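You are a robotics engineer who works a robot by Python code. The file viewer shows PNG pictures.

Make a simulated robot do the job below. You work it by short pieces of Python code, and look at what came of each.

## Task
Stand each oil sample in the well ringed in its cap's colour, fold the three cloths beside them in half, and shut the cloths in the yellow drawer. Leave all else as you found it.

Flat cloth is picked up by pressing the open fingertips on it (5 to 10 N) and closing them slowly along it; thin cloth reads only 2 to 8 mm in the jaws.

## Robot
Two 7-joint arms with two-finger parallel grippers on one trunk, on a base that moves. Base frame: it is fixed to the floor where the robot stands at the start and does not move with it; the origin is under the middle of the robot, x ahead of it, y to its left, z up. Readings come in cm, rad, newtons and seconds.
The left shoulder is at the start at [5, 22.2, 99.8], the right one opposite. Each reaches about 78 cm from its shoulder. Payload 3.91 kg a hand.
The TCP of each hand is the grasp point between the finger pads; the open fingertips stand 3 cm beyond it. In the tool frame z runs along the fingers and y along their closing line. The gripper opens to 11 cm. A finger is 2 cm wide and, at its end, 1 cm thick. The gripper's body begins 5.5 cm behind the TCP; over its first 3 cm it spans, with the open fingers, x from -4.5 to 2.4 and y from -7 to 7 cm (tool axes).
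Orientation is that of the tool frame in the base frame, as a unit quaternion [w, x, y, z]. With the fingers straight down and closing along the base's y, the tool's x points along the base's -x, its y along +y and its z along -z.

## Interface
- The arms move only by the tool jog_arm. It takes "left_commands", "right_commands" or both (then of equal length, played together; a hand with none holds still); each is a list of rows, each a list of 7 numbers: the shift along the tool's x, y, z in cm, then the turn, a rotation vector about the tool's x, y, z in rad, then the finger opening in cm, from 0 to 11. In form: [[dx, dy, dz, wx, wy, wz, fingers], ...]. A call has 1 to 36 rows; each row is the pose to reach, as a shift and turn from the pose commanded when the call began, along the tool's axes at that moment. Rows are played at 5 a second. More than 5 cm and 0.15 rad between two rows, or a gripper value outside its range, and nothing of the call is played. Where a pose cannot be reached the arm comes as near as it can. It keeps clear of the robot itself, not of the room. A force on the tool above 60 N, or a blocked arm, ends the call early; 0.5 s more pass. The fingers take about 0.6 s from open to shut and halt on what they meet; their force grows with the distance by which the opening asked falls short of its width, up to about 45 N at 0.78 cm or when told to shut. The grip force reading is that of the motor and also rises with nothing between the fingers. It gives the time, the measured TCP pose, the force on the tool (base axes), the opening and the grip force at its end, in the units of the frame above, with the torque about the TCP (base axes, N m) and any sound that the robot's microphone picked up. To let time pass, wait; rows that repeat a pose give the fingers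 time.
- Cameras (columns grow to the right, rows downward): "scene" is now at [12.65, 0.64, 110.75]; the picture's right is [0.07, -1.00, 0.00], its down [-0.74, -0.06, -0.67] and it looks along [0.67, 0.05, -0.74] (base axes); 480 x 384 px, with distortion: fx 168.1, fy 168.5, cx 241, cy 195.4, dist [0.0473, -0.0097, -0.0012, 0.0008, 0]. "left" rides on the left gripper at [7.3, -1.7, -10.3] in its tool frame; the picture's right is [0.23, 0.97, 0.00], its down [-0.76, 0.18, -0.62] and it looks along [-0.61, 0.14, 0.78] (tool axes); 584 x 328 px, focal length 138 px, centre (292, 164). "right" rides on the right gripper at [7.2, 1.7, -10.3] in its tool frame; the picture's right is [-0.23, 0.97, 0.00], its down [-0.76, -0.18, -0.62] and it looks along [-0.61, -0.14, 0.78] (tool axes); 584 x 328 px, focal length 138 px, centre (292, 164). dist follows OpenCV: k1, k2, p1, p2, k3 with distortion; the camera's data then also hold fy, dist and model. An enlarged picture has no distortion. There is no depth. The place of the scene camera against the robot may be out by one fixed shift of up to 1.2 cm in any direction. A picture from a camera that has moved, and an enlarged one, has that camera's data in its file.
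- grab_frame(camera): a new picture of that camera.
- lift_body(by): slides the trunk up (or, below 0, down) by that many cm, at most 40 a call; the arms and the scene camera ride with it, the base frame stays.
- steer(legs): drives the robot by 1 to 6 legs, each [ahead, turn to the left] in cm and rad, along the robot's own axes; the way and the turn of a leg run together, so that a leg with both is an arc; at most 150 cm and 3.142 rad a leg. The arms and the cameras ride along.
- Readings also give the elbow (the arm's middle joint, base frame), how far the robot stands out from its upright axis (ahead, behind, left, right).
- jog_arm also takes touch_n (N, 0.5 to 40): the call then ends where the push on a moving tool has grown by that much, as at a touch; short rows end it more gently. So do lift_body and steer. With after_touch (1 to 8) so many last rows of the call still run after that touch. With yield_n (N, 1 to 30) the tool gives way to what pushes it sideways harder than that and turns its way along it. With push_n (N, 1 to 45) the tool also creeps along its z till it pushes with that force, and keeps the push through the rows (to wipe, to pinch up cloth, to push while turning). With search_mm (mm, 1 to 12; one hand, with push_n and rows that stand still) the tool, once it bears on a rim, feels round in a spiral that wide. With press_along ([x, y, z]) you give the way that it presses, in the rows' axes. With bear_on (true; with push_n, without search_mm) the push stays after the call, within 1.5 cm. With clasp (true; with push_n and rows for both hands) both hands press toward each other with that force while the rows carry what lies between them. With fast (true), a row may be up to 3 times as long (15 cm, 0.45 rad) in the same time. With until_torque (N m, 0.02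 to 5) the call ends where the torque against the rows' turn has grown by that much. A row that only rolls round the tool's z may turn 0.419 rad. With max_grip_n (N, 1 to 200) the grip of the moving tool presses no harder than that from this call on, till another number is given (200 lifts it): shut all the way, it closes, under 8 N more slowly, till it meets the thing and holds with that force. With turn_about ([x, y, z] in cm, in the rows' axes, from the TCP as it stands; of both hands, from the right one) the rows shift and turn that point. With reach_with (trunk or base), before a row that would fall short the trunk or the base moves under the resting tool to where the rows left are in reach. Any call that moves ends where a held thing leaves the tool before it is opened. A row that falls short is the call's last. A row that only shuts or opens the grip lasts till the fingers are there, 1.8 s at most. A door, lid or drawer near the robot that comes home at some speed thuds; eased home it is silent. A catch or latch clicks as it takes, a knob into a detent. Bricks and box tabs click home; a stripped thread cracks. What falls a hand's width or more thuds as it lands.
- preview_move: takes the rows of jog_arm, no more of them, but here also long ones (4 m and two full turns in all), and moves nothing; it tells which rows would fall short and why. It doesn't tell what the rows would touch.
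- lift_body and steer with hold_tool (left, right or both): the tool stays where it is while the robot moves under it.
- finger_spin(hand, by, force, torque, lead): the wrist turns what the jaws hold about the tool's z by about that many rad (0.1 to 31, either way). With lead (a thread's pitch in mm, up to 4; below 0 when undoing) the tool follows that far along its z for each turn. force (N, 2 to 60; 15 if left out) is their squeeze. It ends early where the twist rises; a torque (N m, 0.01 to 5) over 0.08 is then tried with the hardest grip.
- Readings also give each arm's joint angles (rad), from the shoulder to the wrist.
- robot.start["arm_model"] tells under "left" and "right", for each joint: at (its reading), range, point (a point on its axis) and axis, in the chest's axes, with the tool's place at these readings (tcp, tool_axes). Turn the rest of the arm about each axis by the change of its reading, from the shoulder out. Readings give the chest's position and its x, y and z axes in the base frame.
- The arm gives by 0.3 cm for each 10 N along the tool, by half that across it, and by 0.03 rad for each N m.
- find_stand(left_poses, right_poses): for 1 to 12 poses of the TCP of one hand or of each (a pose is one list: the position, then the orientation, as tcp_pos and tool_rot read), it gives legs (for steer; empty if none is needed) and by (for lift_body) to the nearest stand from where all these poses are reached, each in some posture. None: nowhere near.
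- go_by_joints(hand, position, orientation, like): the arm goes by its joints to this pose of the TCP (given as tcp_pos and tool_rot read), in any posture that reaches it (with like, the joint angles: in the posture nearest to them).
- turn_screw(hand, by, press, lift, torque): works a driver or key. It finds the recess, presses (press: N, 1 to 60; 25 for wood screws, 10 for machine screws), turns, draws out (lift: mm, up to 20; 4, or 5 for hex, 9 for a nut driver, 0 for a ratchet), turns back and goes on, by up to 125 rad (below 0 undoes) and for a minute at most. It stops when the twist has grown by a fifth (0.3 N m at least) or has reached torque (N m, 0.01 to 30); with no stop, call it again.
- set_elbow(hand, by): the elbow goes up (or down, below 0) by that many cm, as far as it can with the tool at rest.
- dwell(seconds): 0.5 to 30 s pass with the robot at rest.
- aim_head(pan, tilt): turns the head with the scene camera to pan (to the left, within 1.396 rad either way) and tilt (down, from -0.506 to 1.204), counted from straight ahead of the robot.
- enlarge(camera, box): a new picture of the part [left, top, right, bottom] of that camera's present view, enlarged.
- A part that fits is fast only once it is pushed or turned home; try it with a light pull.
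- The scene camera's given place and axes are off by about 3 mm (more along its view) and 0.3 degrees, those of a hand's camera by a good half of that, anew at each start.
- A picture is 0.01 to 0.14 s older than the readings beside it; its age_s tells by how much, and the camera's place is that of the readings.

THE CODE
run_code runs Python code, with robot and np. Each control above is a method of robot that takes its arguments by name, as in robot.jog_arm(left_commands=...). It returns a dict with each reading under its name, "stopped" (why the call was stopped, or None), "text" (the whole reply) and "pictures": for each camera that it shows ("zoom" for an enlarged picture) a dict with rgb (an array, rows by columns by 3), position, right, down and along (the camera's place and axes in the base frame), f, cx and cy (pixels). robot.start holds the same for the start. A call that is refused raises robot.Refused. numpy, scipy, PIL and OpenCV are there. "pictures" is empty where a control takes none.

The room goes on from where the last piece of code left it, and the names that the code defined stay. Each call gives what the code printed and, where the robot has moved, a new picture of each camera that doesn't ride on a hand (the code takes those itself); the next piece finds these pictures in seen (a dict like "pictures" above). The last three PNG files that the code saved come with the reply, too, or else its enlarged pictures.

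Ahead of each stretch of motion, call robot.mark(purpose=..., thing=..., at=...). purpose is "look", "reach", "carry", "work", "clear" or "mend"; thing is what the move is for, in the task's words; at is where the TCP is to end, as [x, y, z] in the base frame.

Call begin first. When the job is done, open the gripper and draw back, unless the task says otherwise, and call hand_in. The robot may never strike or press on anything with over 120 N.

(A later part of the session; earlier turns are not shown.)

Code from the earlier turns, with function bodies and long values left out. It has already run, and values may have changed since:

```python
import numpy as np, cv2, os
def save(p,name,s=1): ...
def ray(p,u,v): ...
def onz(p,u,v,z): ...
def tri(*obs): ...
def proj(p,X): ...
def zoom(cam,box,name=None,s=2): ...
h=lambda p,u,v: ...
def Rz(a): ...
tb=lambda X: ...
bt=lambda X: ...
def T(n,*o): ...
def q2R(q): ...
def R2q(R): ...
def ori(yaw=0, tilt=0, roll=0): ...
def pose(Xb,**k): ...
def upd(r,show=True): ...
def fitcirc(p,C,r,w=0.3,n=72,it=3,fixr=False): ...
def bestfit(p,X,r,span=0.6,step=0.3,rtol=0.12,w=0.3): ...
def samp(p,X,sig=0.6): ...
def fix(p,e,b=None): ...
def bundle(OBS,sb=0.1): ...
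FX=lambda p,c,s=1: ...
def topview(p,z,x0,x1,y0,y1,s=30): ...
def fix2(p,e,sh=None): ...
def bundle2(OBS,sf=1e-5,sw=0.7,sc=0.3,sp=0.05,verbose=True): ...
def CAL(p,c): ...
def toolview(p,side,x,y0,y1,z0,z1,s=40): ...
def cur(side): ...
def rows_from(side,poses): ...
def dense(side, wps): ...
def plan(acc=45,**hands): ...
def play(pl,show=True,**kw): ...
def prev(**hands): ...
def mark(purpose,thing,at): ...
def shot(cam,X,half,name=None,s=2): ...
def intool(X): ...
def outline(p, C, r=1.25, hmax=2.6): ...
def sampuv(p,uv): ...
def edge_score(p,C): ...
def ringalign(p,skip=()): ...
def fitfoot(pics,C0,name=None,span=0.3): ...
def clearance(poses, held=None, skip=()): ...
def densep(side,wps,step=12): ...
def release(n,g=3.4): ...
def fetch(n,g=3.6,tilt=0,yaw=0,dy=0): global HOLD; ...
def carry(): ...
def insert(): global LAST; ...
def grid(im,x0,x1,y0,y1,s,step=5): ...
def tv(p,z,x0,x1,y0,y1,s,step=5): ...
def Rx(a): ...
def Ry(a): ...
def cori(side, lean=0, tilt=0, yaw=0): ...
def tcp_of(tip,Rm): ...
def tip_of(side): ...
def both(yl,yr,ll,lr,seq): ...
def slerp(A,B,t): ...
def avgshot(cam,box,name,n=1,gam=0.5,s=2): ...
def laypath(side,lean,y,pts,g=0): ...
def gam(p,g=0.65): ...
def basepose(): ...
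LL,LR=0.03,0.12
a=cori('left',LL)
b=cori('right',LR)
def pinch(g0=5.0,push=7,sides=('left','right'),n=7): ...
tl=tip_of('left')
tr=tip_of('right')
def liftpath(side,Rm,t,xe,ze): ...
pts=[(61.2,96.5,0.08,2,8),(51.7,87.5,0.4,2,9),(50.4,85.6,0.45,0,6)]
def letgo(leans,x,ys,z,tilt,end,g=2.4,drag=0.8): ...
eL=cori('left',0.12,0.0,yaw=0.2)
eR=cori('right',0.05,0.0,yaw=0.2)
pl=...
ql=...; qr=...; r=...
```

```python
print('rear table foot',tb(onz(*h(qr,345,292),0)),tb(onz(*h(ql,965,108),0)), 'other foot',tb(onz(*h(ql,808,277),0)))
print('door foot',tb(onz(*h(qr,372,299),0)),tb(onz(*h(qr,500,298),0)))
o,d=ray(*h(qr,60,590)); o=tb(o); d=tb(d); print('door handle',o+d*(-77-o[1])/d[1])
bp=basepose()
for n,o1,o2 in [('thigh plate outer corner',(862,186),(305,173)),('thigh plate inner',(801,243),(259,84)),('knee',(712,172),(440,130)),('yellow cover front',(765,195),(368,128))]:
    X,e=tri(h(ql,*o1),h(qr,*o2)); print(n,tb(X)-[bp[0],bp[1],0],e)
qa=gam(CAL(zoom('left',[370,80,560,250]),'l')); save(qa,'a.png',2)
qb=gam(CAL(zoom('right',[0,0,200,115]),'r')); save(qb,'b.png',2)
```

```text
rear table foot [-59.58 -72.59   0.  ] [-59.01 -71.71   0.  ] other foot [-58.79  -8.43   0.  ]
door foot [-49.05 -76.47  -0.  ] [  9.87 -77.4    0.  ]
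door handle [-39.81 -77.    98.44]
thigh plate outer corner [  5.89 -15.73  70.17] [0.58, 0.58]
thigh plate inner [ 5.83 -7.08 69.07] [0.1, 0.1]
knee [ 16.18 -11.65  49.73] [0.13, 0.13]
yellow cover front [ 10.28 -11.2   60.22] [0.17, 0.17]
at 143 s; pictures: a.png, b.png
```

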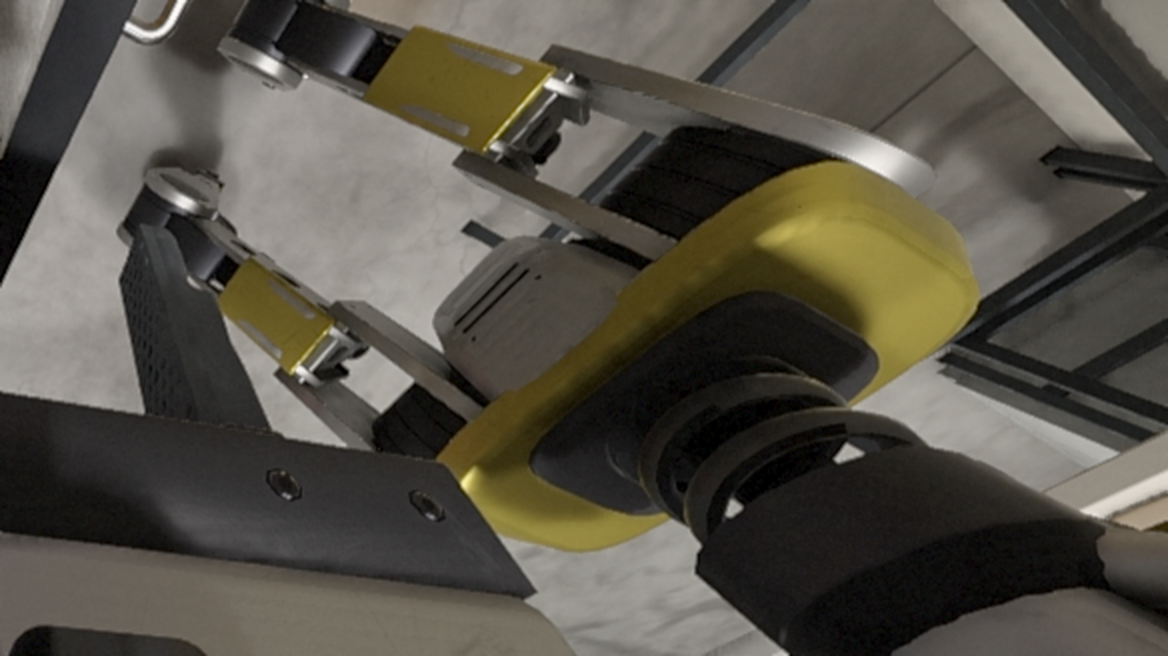

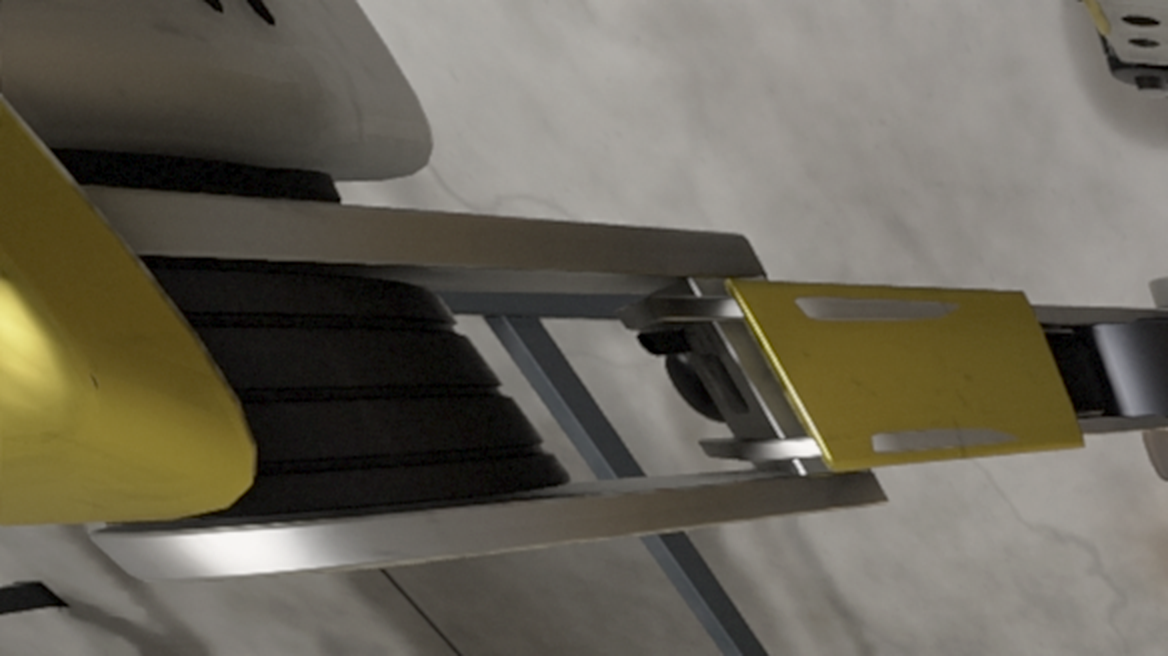

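```python
def turn_arc(goal):
    bp=basepose(); d=np.array(goal[:2])-bp[:2]; ch=np.arctan2(d[1],d[0]); half=goal[2]-ch
    L=np.linalg.norm(d)*(half/np.sin(half) if abs(half)>1e-6 else 1)
    return [[0,float(ch-half-bp[2])],[float(L),float(2*half)]]
legs=turn_arc([21.5,-18.0,-0.5]); print(legs)
mark('reach','tan cloth',[61.9,-51,87.2])
r=upd(robot.steer(legs=legs)); print(basepose())
q=CAL(zoom('scene',[130,90,480,330],'a.png'),'s')
qr=gam(CAL(robot.grab_frame(camera='right')['pictures']['right'],'r')); save(qr,'b.png',2)
save(np.concatenate([tv(q,84.15,42,84,-82,-42,17,2),tv(qr,84.15,42,84,-82,-42,17,2)],1),'top.png')
```

```text
[[0, -1.1721761014350416], [19.186407058913428, 0.6713239654205032]]
t 148.3 stopped: None
left bench [ 55.98 -34.03  98.95] F [-0.3, 2.7, -0.8] gap 4.84 grip 0.0 elbow [ 65.87  -4.54 116.5 ] q [ 1.72  0.43 -1.55  1.89 -1.43  1.49  0.09]
right bench [ 49.29 -54.97  99.  ] F [-1.4, -1.4, 0.0] gap 4.84 grip 0.0 elbow [ 23.18 -68.26 114.8 ] q [ 1.68  0.87 -1.52  1.88 -1.43  1.64 -0.75]
[ 21.8 -17.7  -0.5]
at 148 s; pictures: scene, a.png, b.png, top.png
```

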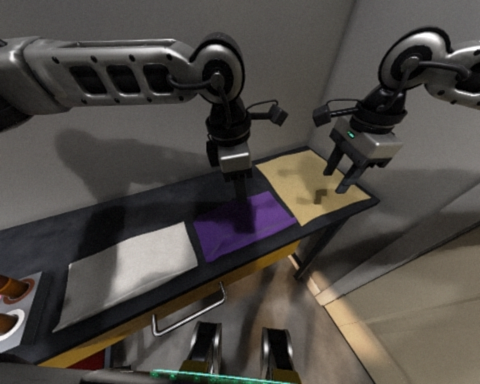

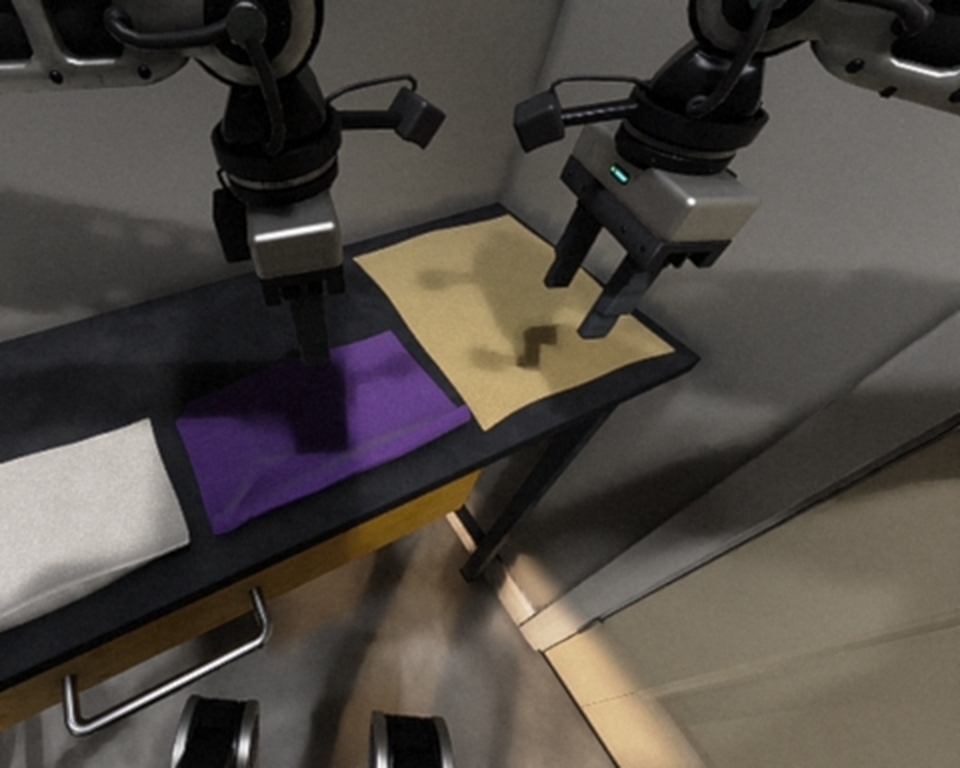

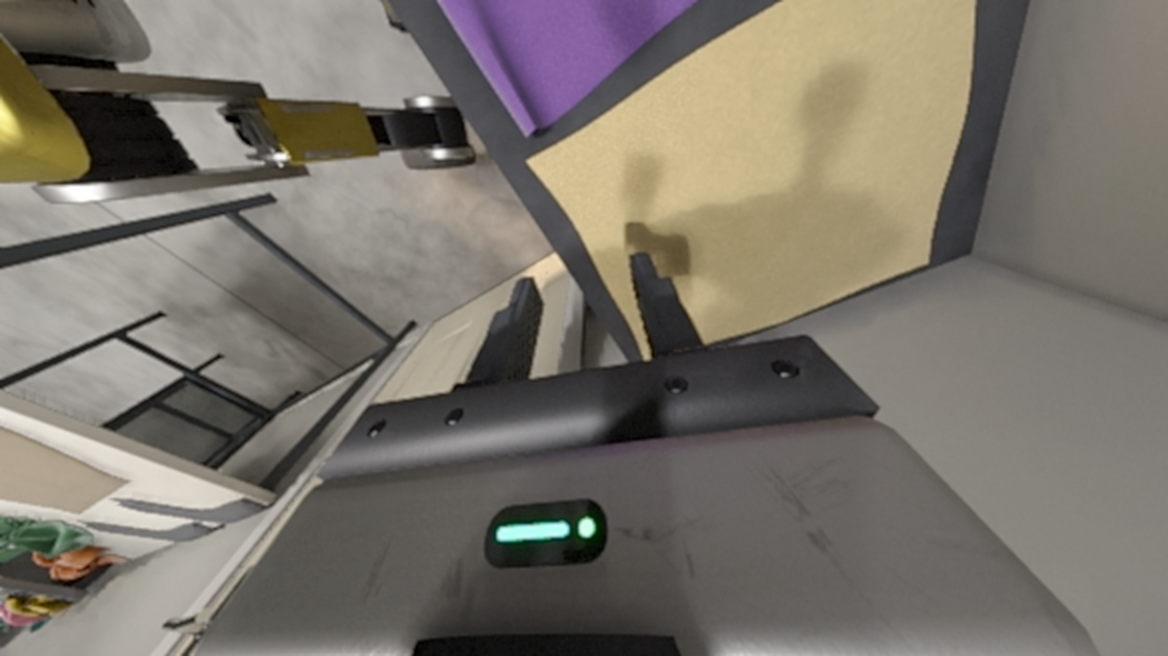

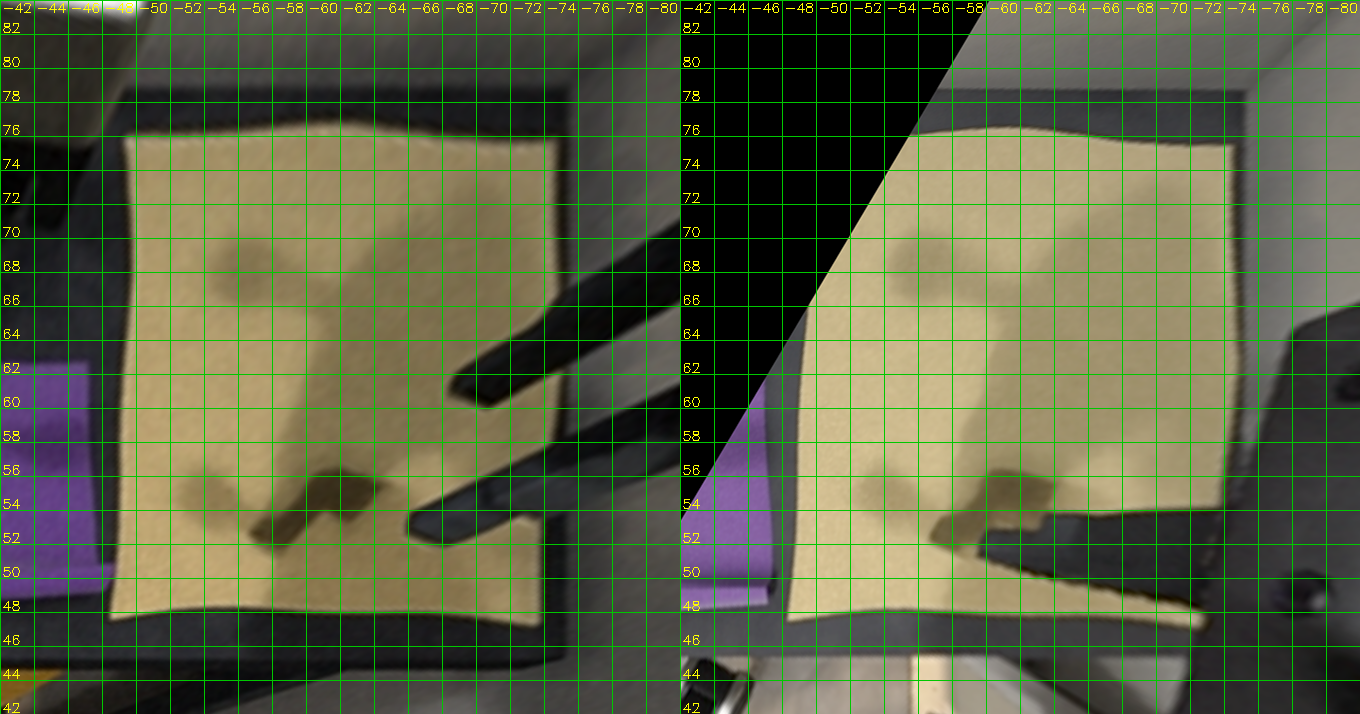

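```python
LL,LR=0.14,0.0
a=cori('left',LL); b=cori('right',LR)
seq=[(61.8,93,0,5),(61.8,84.2,0,5),(61.8,98,0,0),(63.5,99,0,0),(57,92,0.2,0),(49.6,85.6,0.4,0),(48,88,0.4,2)]
r1=prev(**both(-51.2,-70.2,LL,LR,seq))
TL=np.array([61.9,-51.2,84.15+0.9*np.sin(LL)]); TR=np.array([61.55,-70.2,84.15])
wl=[(tcp_of(TL+[0,0.3,8],a),a,5.0,5,18),(tcp_of(TL+[0,0,0.5],a),None,None,0,10)]
wr=[(tcp_of(TR+[0,0.3,8],b),b,5.0,5,18),(tcp_of(TR+[0,0,0.5],b),None,None,0,10)]
pl=plan(left=wl,right=wr)
r=prev(**pl)
if 'every row is in reach' in r['text'] and 'every row is in reach' in r1['text']:
    mark('reach','tan cloth',tcp_of(TL,a))
    r=play(pl)
    shot('left',TL,7,'a.png'); shot('right',TR,7,'b.png'); shot('scene',[60,-61,95],20,'c.png')
```

```text
every row is in reach
every row is in reach
t 151.6 rows 11 stopped: None {"left joints allow a turn about the tool's z of": [2.967, -2.967], "right joints allow a turn about the tool's z of": [4.712, -1.222]}
  left [ 61.81 -50.75  87.8 ] err [-0.09  0.03  0.05] 0.003 F [-0.6, 0.1, -0.8] gap 4.84 grip 0.1 elbow [ 59.47 -19.57 110.  ]
  right [ 61.5  -70.12  87.74] err [-0.05  0.08  0.09] 0.003 F [-0.3, -2.3, 0.2] gap 4.84 grip 0.1 elbow [ 33.66 -62.96 109.7 ]
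at 152 s; pictures: scene, a.png, b.png, c.png
```

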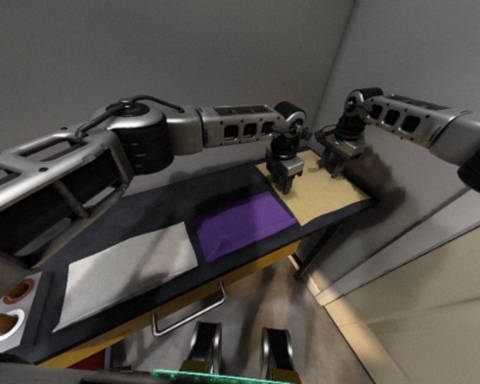

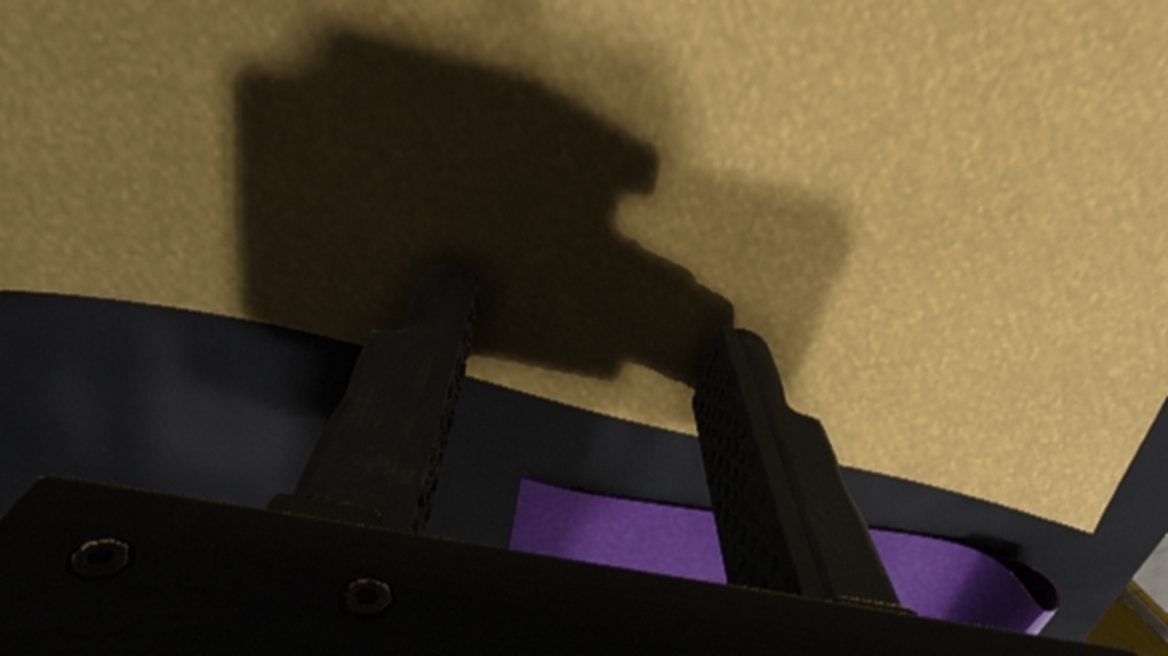

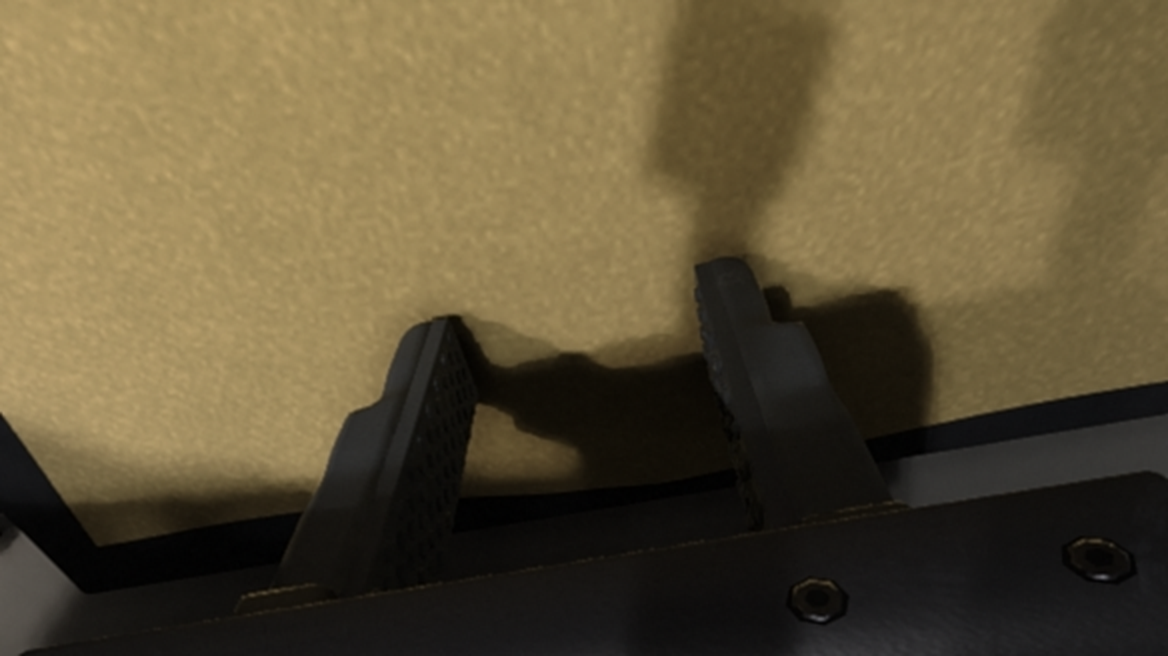

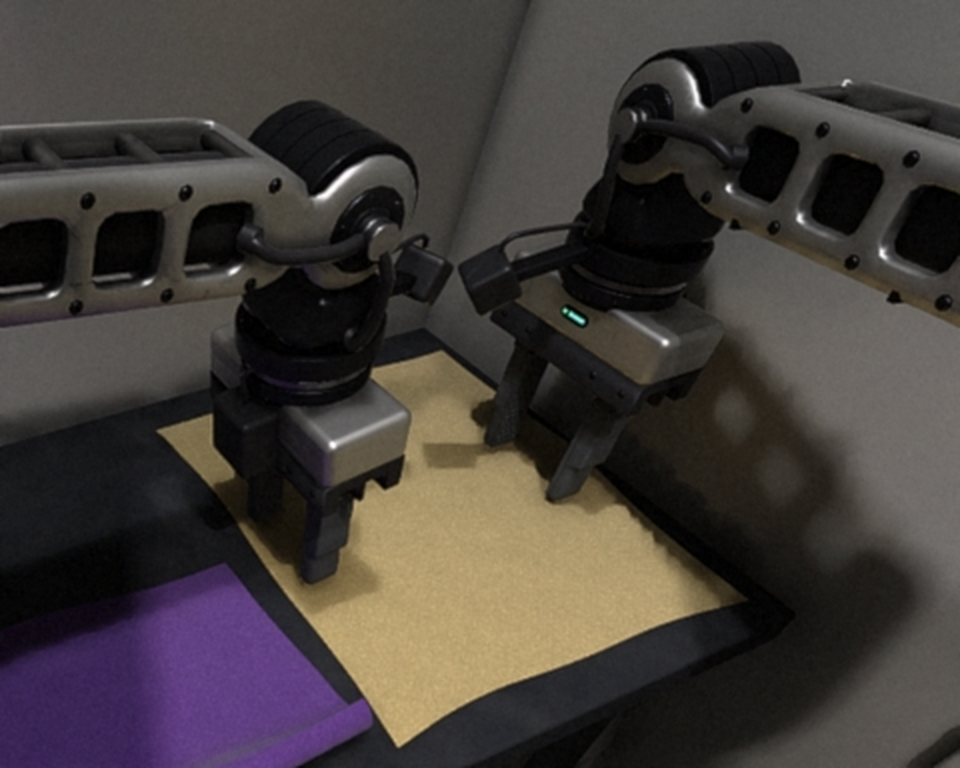

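```python
def pinch(g0=5.0,push=7,sides=('left','right'),n=7,pre=3):
    gs=[g0]*pre+list(np.linspace(g0,0,n+1)[1:])
    pl={}
    for s in sides:
        p,Rm=cur(s); pl[s]=[(p,Rm,g) for g in gs]
    return play(pl,push_n=push)
mark('work','tan cloth',tcp_of(TL,a))
r=pinch(pre=4)
print(tip_of('left'),tip_of('right'))
avgshot('left',[235,60,375,190],'a.png',gam=0.6); avgshot('right',[210,60,350,190],'b.png',gam=0.6); shot('scene',[60,-61,86],12,'c.png')
```

```text
t 160.0 rows 11 stopped: None {'left_mean force': [0.46, 1.96, 6.3], 'right_mean force': [-0.91, -1.79, 6.49], "left joints allow a turn about the tool's z of": [2.967, -2.967], "right joints allow a turn about the tool's z of": [4.712, -1.222]}
  left [ 61.75 -50.89  87.24] err [-0.07 -0.14 -0.56] 0.006 F [0.8, 2.1, 6.2] gap 0.2 grip 37.4 elbow [ 59.27 -19.82 109.6 ]
  right [ 61.52 -70.09  87.31] err [ 0.02  0.03 -0.43] 0.006 F [-0.8, -2.0, 8.1] gap 0.62 grip 4.6 elbow [ 33.78 -62.9  109.4 ]
[ 61.73 -51.31  84.27] [ 61.53 -70.11  84.31]
at 160 s; pictures: scene, a.png, b.png, c.png
```

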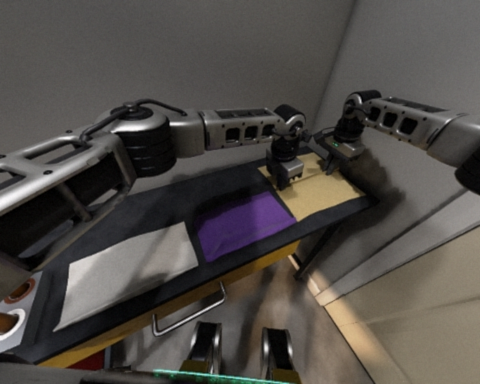

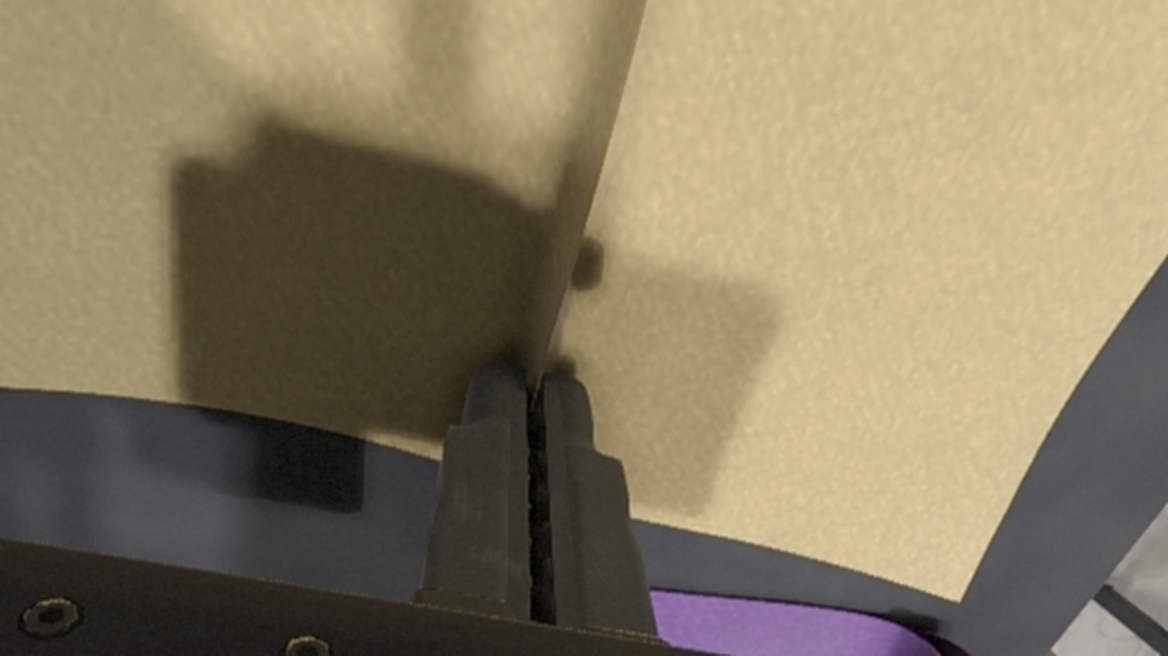

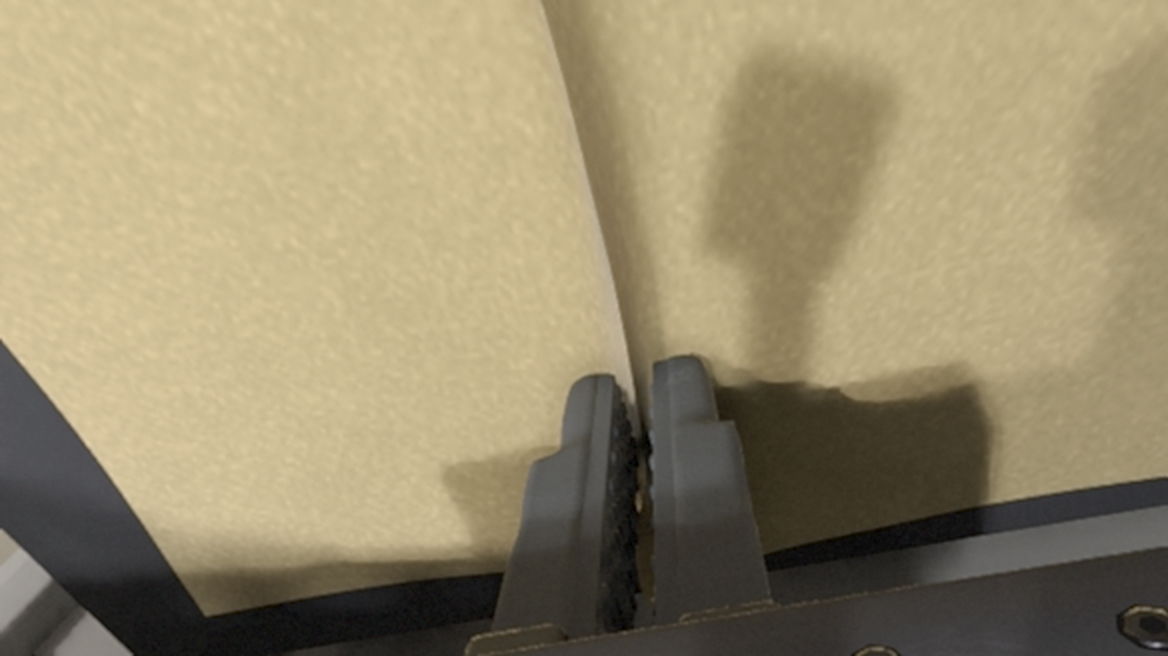

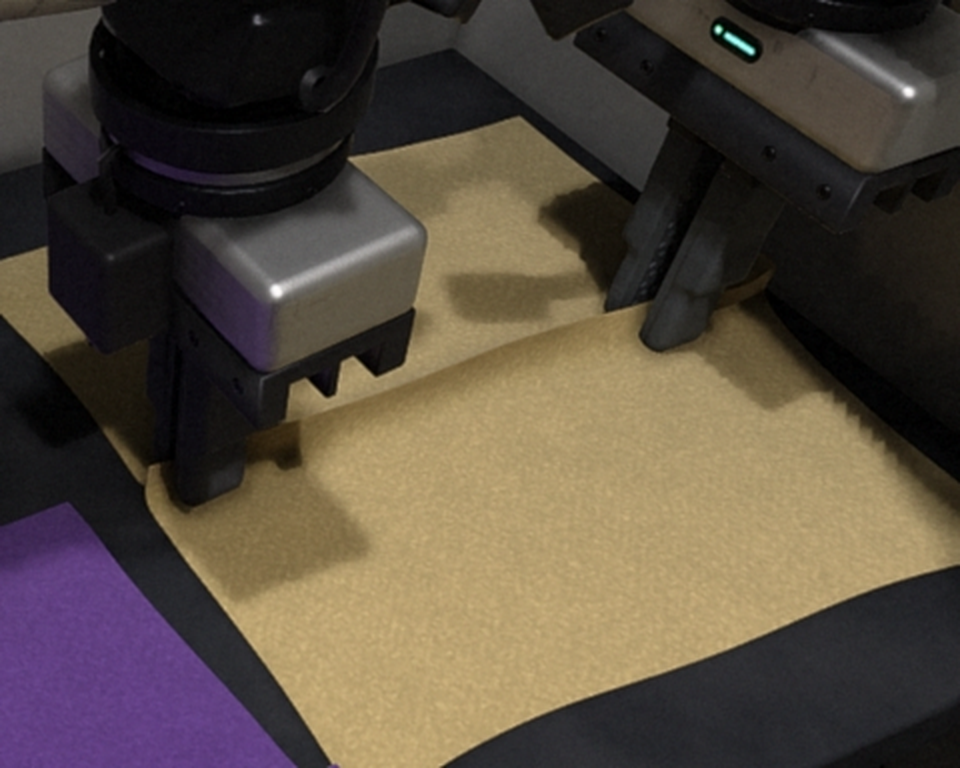

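```python
tl=tip_of('left'); tr=tip_of('right')
mark('work','tan cloth',tcp_of([63.6,tl[1],99],a))
r=play(plan(left=[(tcp_of(tl+[0,0,3],a),a,0,0,6)],right=[(tcp_of(tr+[0,0,3],b),b,0,0,6)]))
avgshot('right',[210,60,350,190],'b.png',gam=0.6); shot('scene',[60,-61,86],12,'c.png')
```

```text
t 161.8 rows 3 stopped: None {"left joints allow a turn about the tool's z of": [2.967, -2.967], "right joints allow a turn about the tool's z of": [4.712, -1.222]}
  left [ 61.77 -50.9   89.84] err [ 0.04 -0.01 -0.4 ] 0.006 F [1.1, -0.8, -2.0] gap 0.2 grip 38.0 elbow [ 59.59 -19.51 111.1 ]
  right [ 61.51 -70.13  89.69] err [-0.02 -0.02 -0.62] 0.007 F [-2.0, -1.4, -1.1] gap 0.17 grip 45.1 elbow [ 33.62 -63.05 110.5 ]
at 162 s; pictures: scene, b.png, c.png
```

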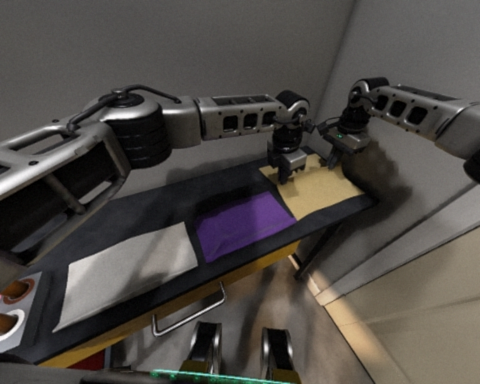

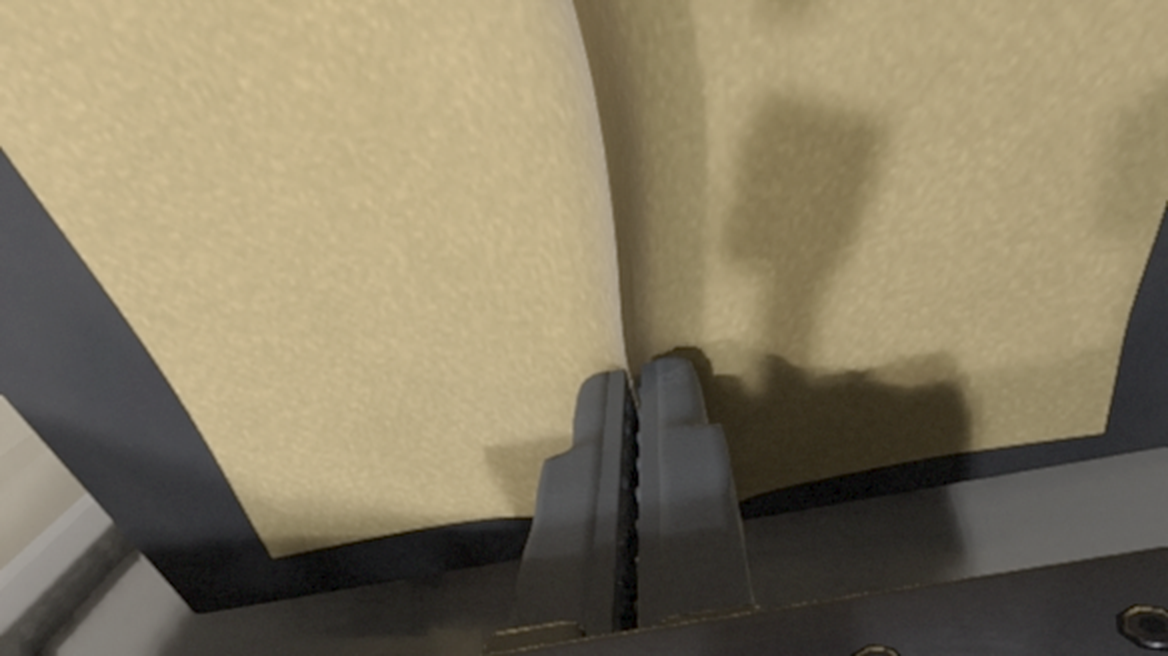

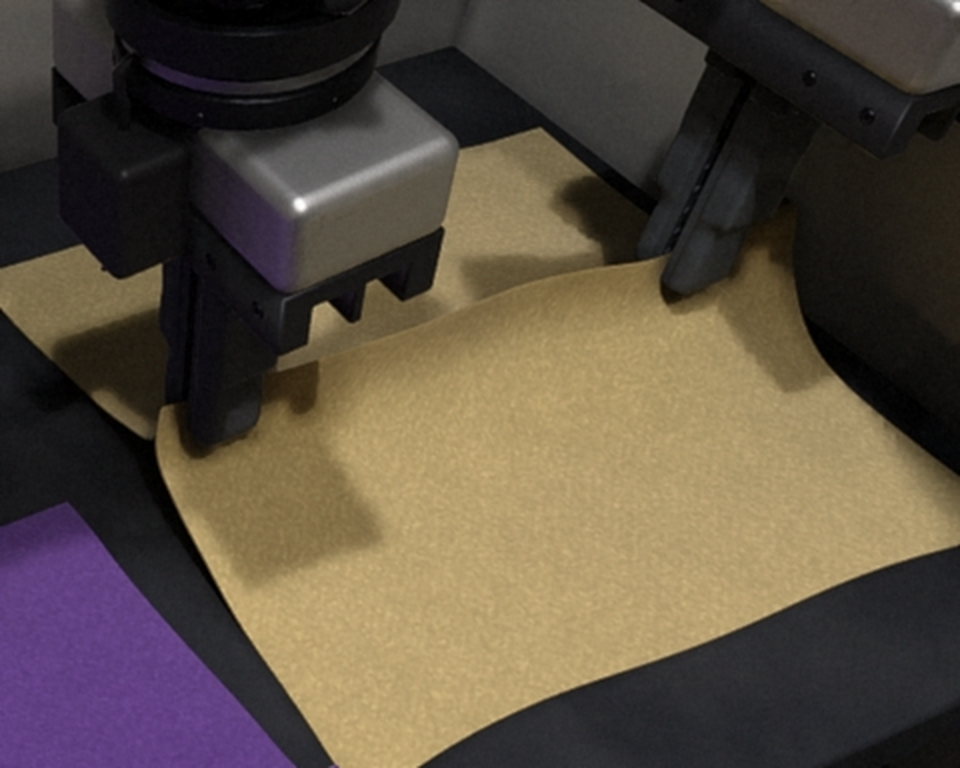

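```python
r=play(plan(left=liftpath('left',a,tl,63.4,98.7),right=liftpath('right',b,tr,63.4,98.7)))
avgshot('left',[150,0,450,200],'a.png',gam=0.7); avgshot('right',[140,0,440,200],'b.png',gam=0.7); shot('scene',[62,-61,91],14,'c.png')
```

```text
t 163.7 rows 7 stopped: None {"left joints allow a turn about the tool's z of": [2.793, -3.142], "right joints allow a turn about the tool's z of": [4.887, -1.047]}
  left [ 63.37 -50.99 101.63] err [-0.03 -0.1  -0.04] 0.008 F [0.4, 0.3, -0.5] gap 0.2 grip 37.9 elbow [ 58.51 -20.2  117.  ]
  right [ 63.46 -70.2  101.72] err [ 0.06 -0.1   0.02] 0.004 F [-2.0, 0.0, -0.7] gap 0.17 grip 45.2 elbow [ 36.97 -59.76 116.4 ]
at 165 s; pictures: scene, a.png, b.png, c.png
```

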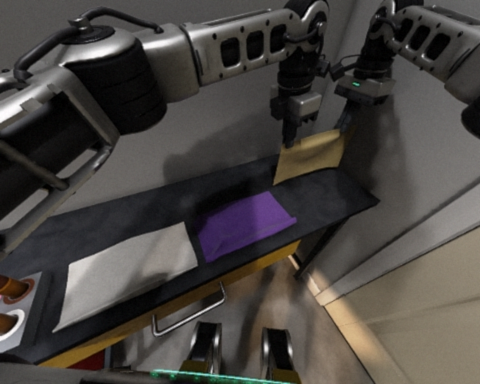

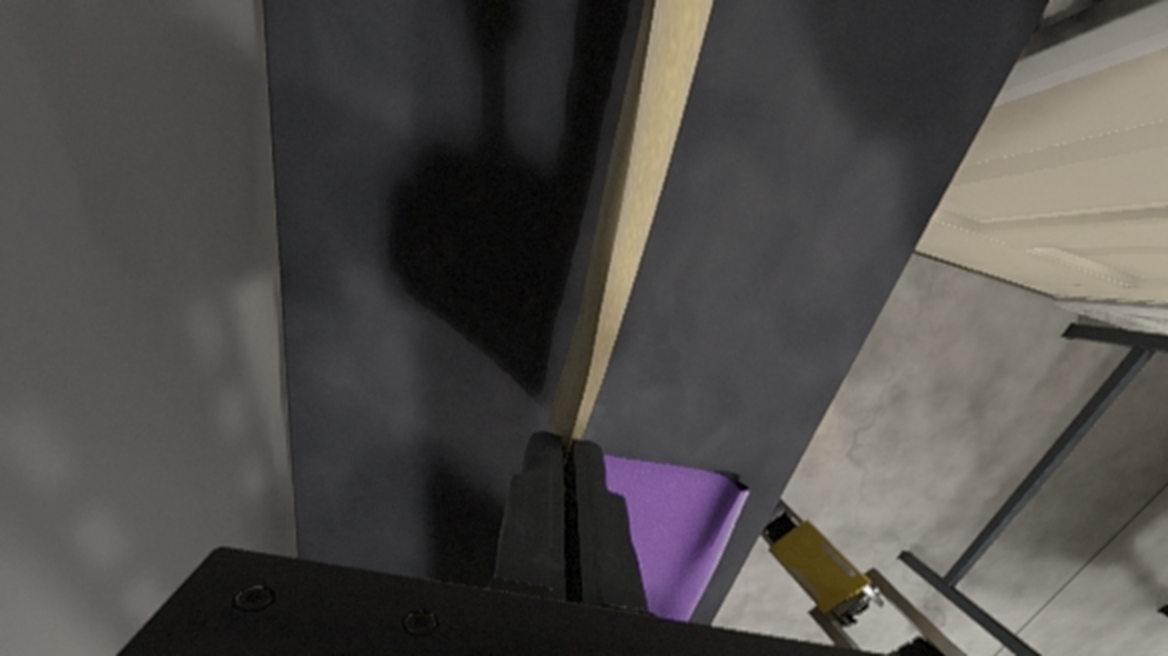

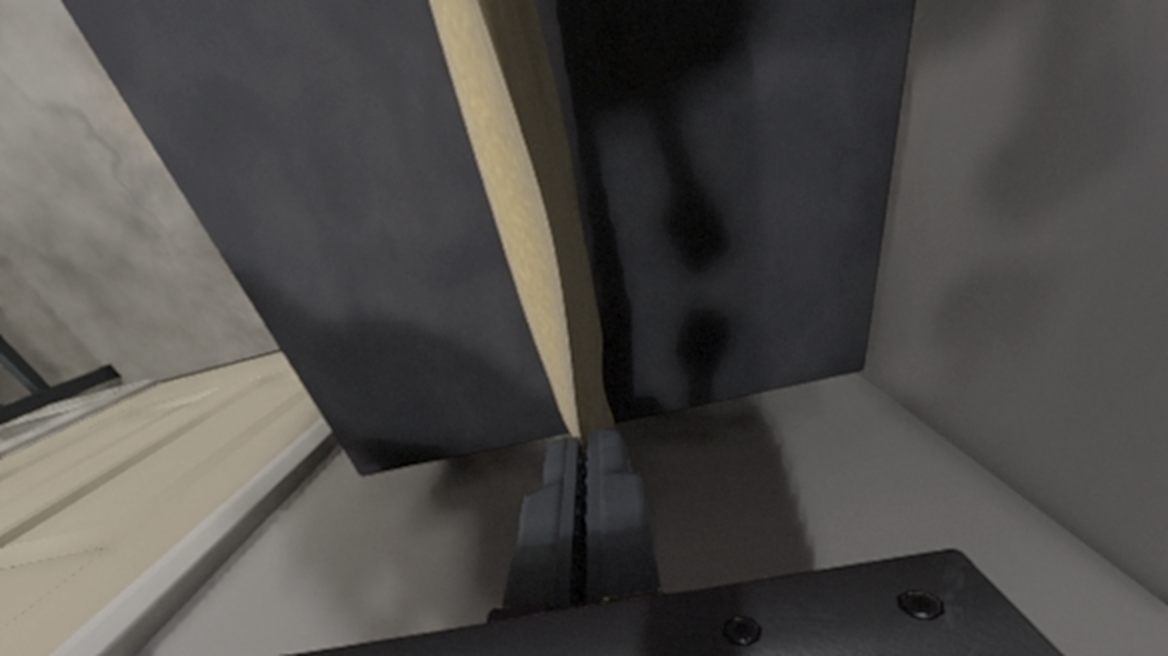

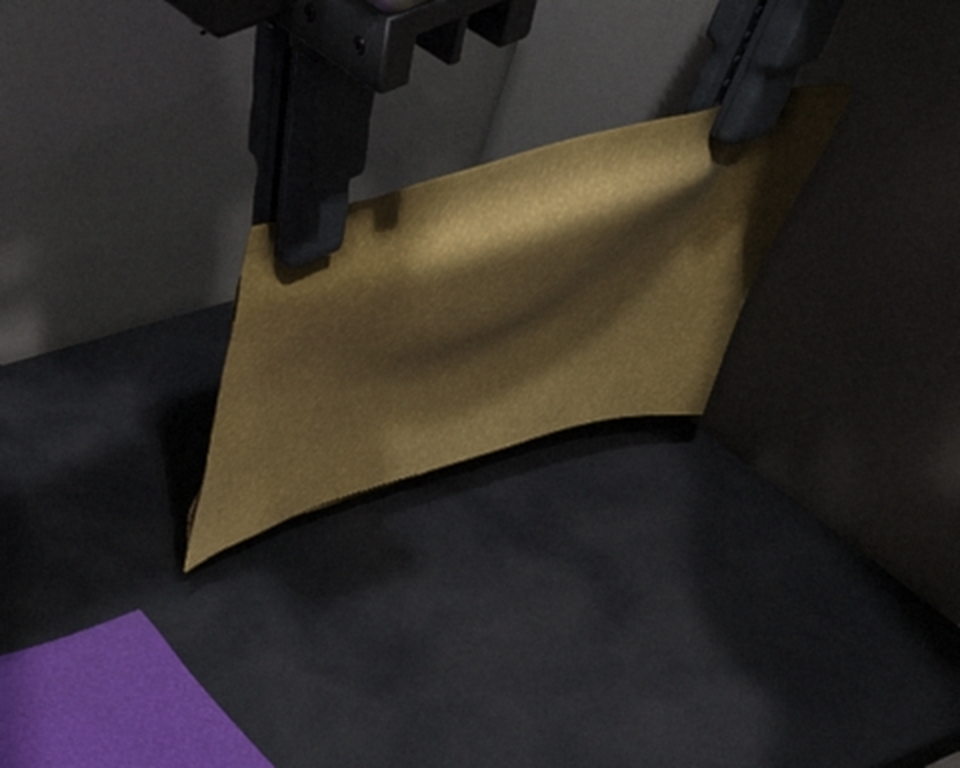

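```python
pts=[(60.6,96.6,0.08,2,8),(51.1,87.5,0.36,2,9),(49.8,85.6,0.4,0,6)]
YL,YR=-51.1,-70.0
pl=plan(left=laypath('left',LL,YL,pts),right=laypath('right',LR,YR,pts))
r=prev(**pl)
if 'every row is in reach' in r['text']:
    mark('work','tan cloth',pl['left'][-1][0]); r=play(pl)
    ql=gam(CAL(zoom('left',[150,0,400,170],'a.png'),'l'),0.7); qr=gam(CAL(zoom('right',[190,0,440,170],'b.png'),'r'),0.7)
    save(np.concatenate([tv(ql,84.3,44,68,-62,-44,35,2),tv(qr,84.3,44,68,-78,-60,35,2)],1),'top.png')
```

```text
every row is in reach
t 168.2 rows 13 stopped: None {"left joints allow a turn about the tool's z of": [3.665, -2.443], "right joints allow a turn about the tool's z of": [4.538, -1.396]}
  left [ 48.7  -50.6   88.46] err [0.06 0.08 0.04] 0.003 F [1.1, -0.1, -0.4] gap 0.2 grip 38.4 elbow [ 55.13 -23.9  114.  ]
  right [ 48.61 -69.84  88.3 ] err [-0.02  0.16 -0.06] 0.007 F [-2.0, -0.7, 2.3] gap 0.17 grip 44.5 elbow [ 12.61 -69.19 109.8 ]
at 168 s; pictures: scene, a.png, b.png, top.png
```

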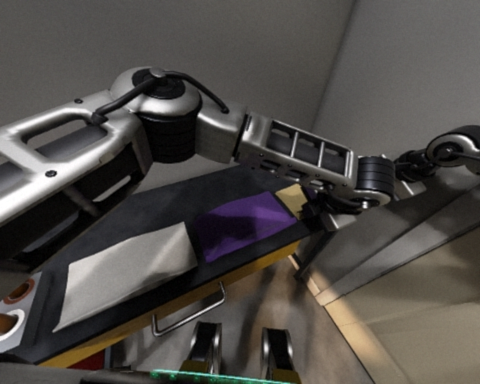

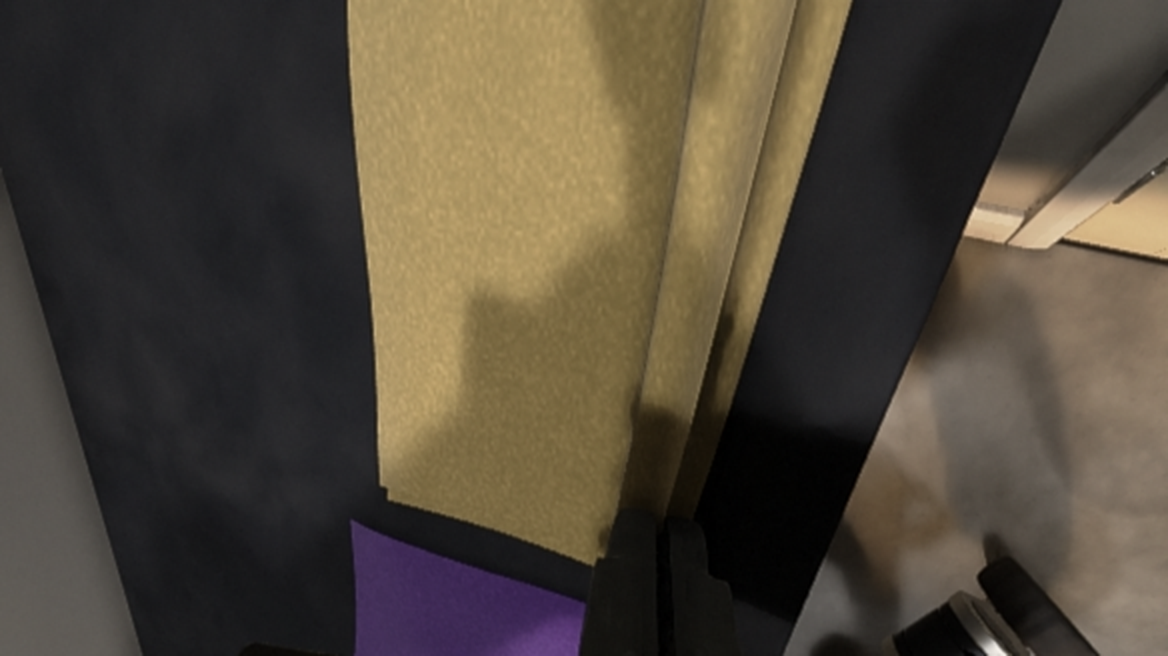

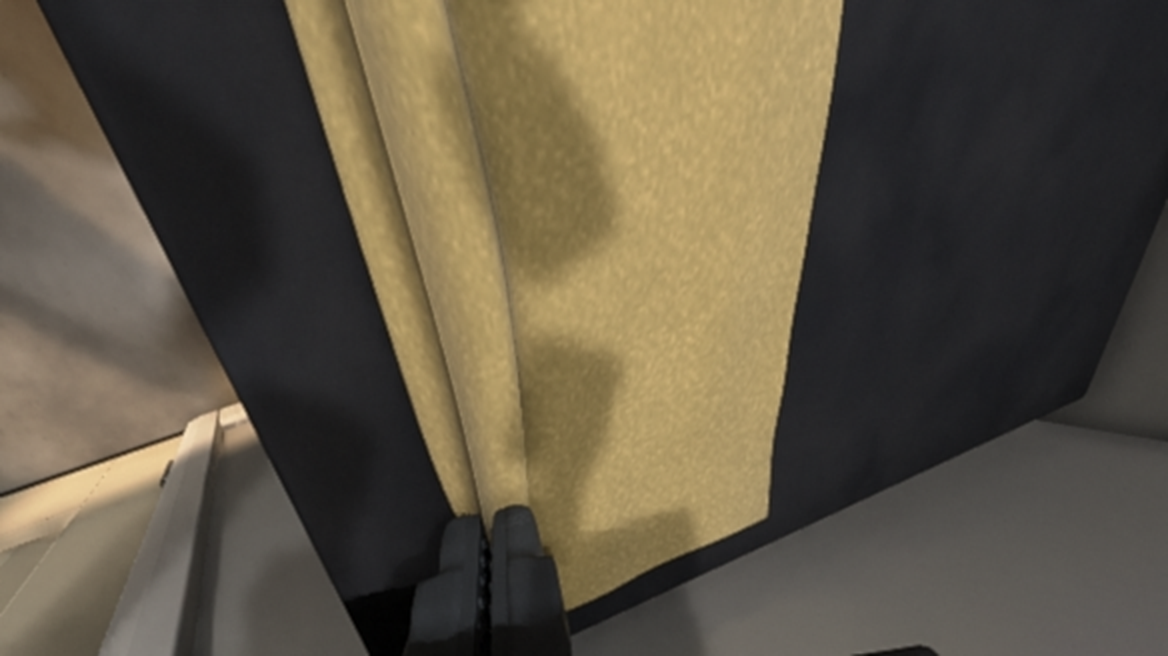

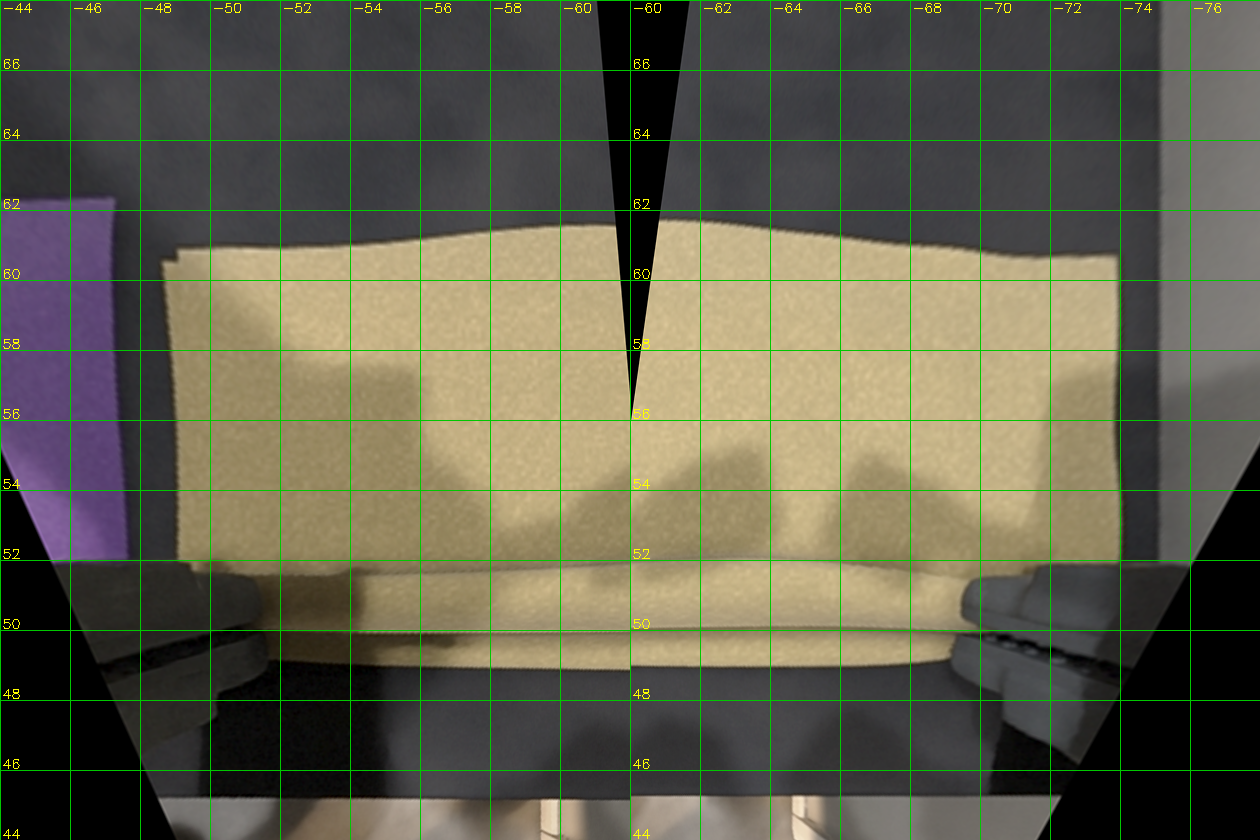

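```python
eL=cori('left',0.1,0.0,yaw=-0.15); eR=cori('right',0.1,0.15,yaw=-0.15)
W={}
for s,ln,y,end in (('left',LL,YL,(tcp_of([61,-4,97.5],eL),eL,4.0,0,22)),('right',LR,YR,(tcp_of([56,-27,96],eR),eR,4.0,0,22))):
    R1=cori(s,ln,0.4); z0=85.6+0.6*np.sin(ln); x=49.8-0.6
    W[s]=[(tcp_of([x,y,z0],R1),R1,0,0,5),(tcp_of([x-0.2,y,z0+0.3],R1),R1,2.4,0.3,5),(tcp_of([x-1.4,y+0.2,z0+2.6],R1),R1,3.0,1.5,10),(tcp_of([x-0.5,y+5,z0+8],cori(s,ln,0.3)),cori(s,ln,0.3),3.4,5,18),end]
pl=plan(**W)
r=prev(**pl)
if 'every row is in reach' in r['text']:
    mark('clear','tan cloth',pl['left'][-1][0]); r=play(pl)
    qt=gam(shot('scene',[54,-60,85],13)); save(qt,'a.png',2)
    qh=gam(CAL(zoom('scene',[130,255,260,360]),'s')); save(qh,'b.png',2)
    qr=gam(CAL(robot.grab_frame(camera='right')['pictures']['right'],'r')); save(qr,'c.png',2)
```

```text
every row is in reach
t 172.4 rows 18 stopped: None {"left joints allow a turn about the tool's z of": [2.618, -3.316], "right joints allow a turn about the tool's z of": [3.142, -2.793]}
  left [ 61.03  -3.74 100.63] err [-0.02 -0.03  0.14] 0.005 F [1.2, -0.7, -0.2] gap 3.89 grip 0.1 elbow [ 52.33  24.82 113.1 ]
  right [ 55.59 -27.2   98.79] err [ 0.08  0.03 -0.16] 0.003 F [-3.4, -2.9, 1.3] gap 3.87 grip 0.0 elbow [ 40.86 -54.85 114.5 ]
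at 172 s; pictures: scene, a.png, b.png, c.png
```

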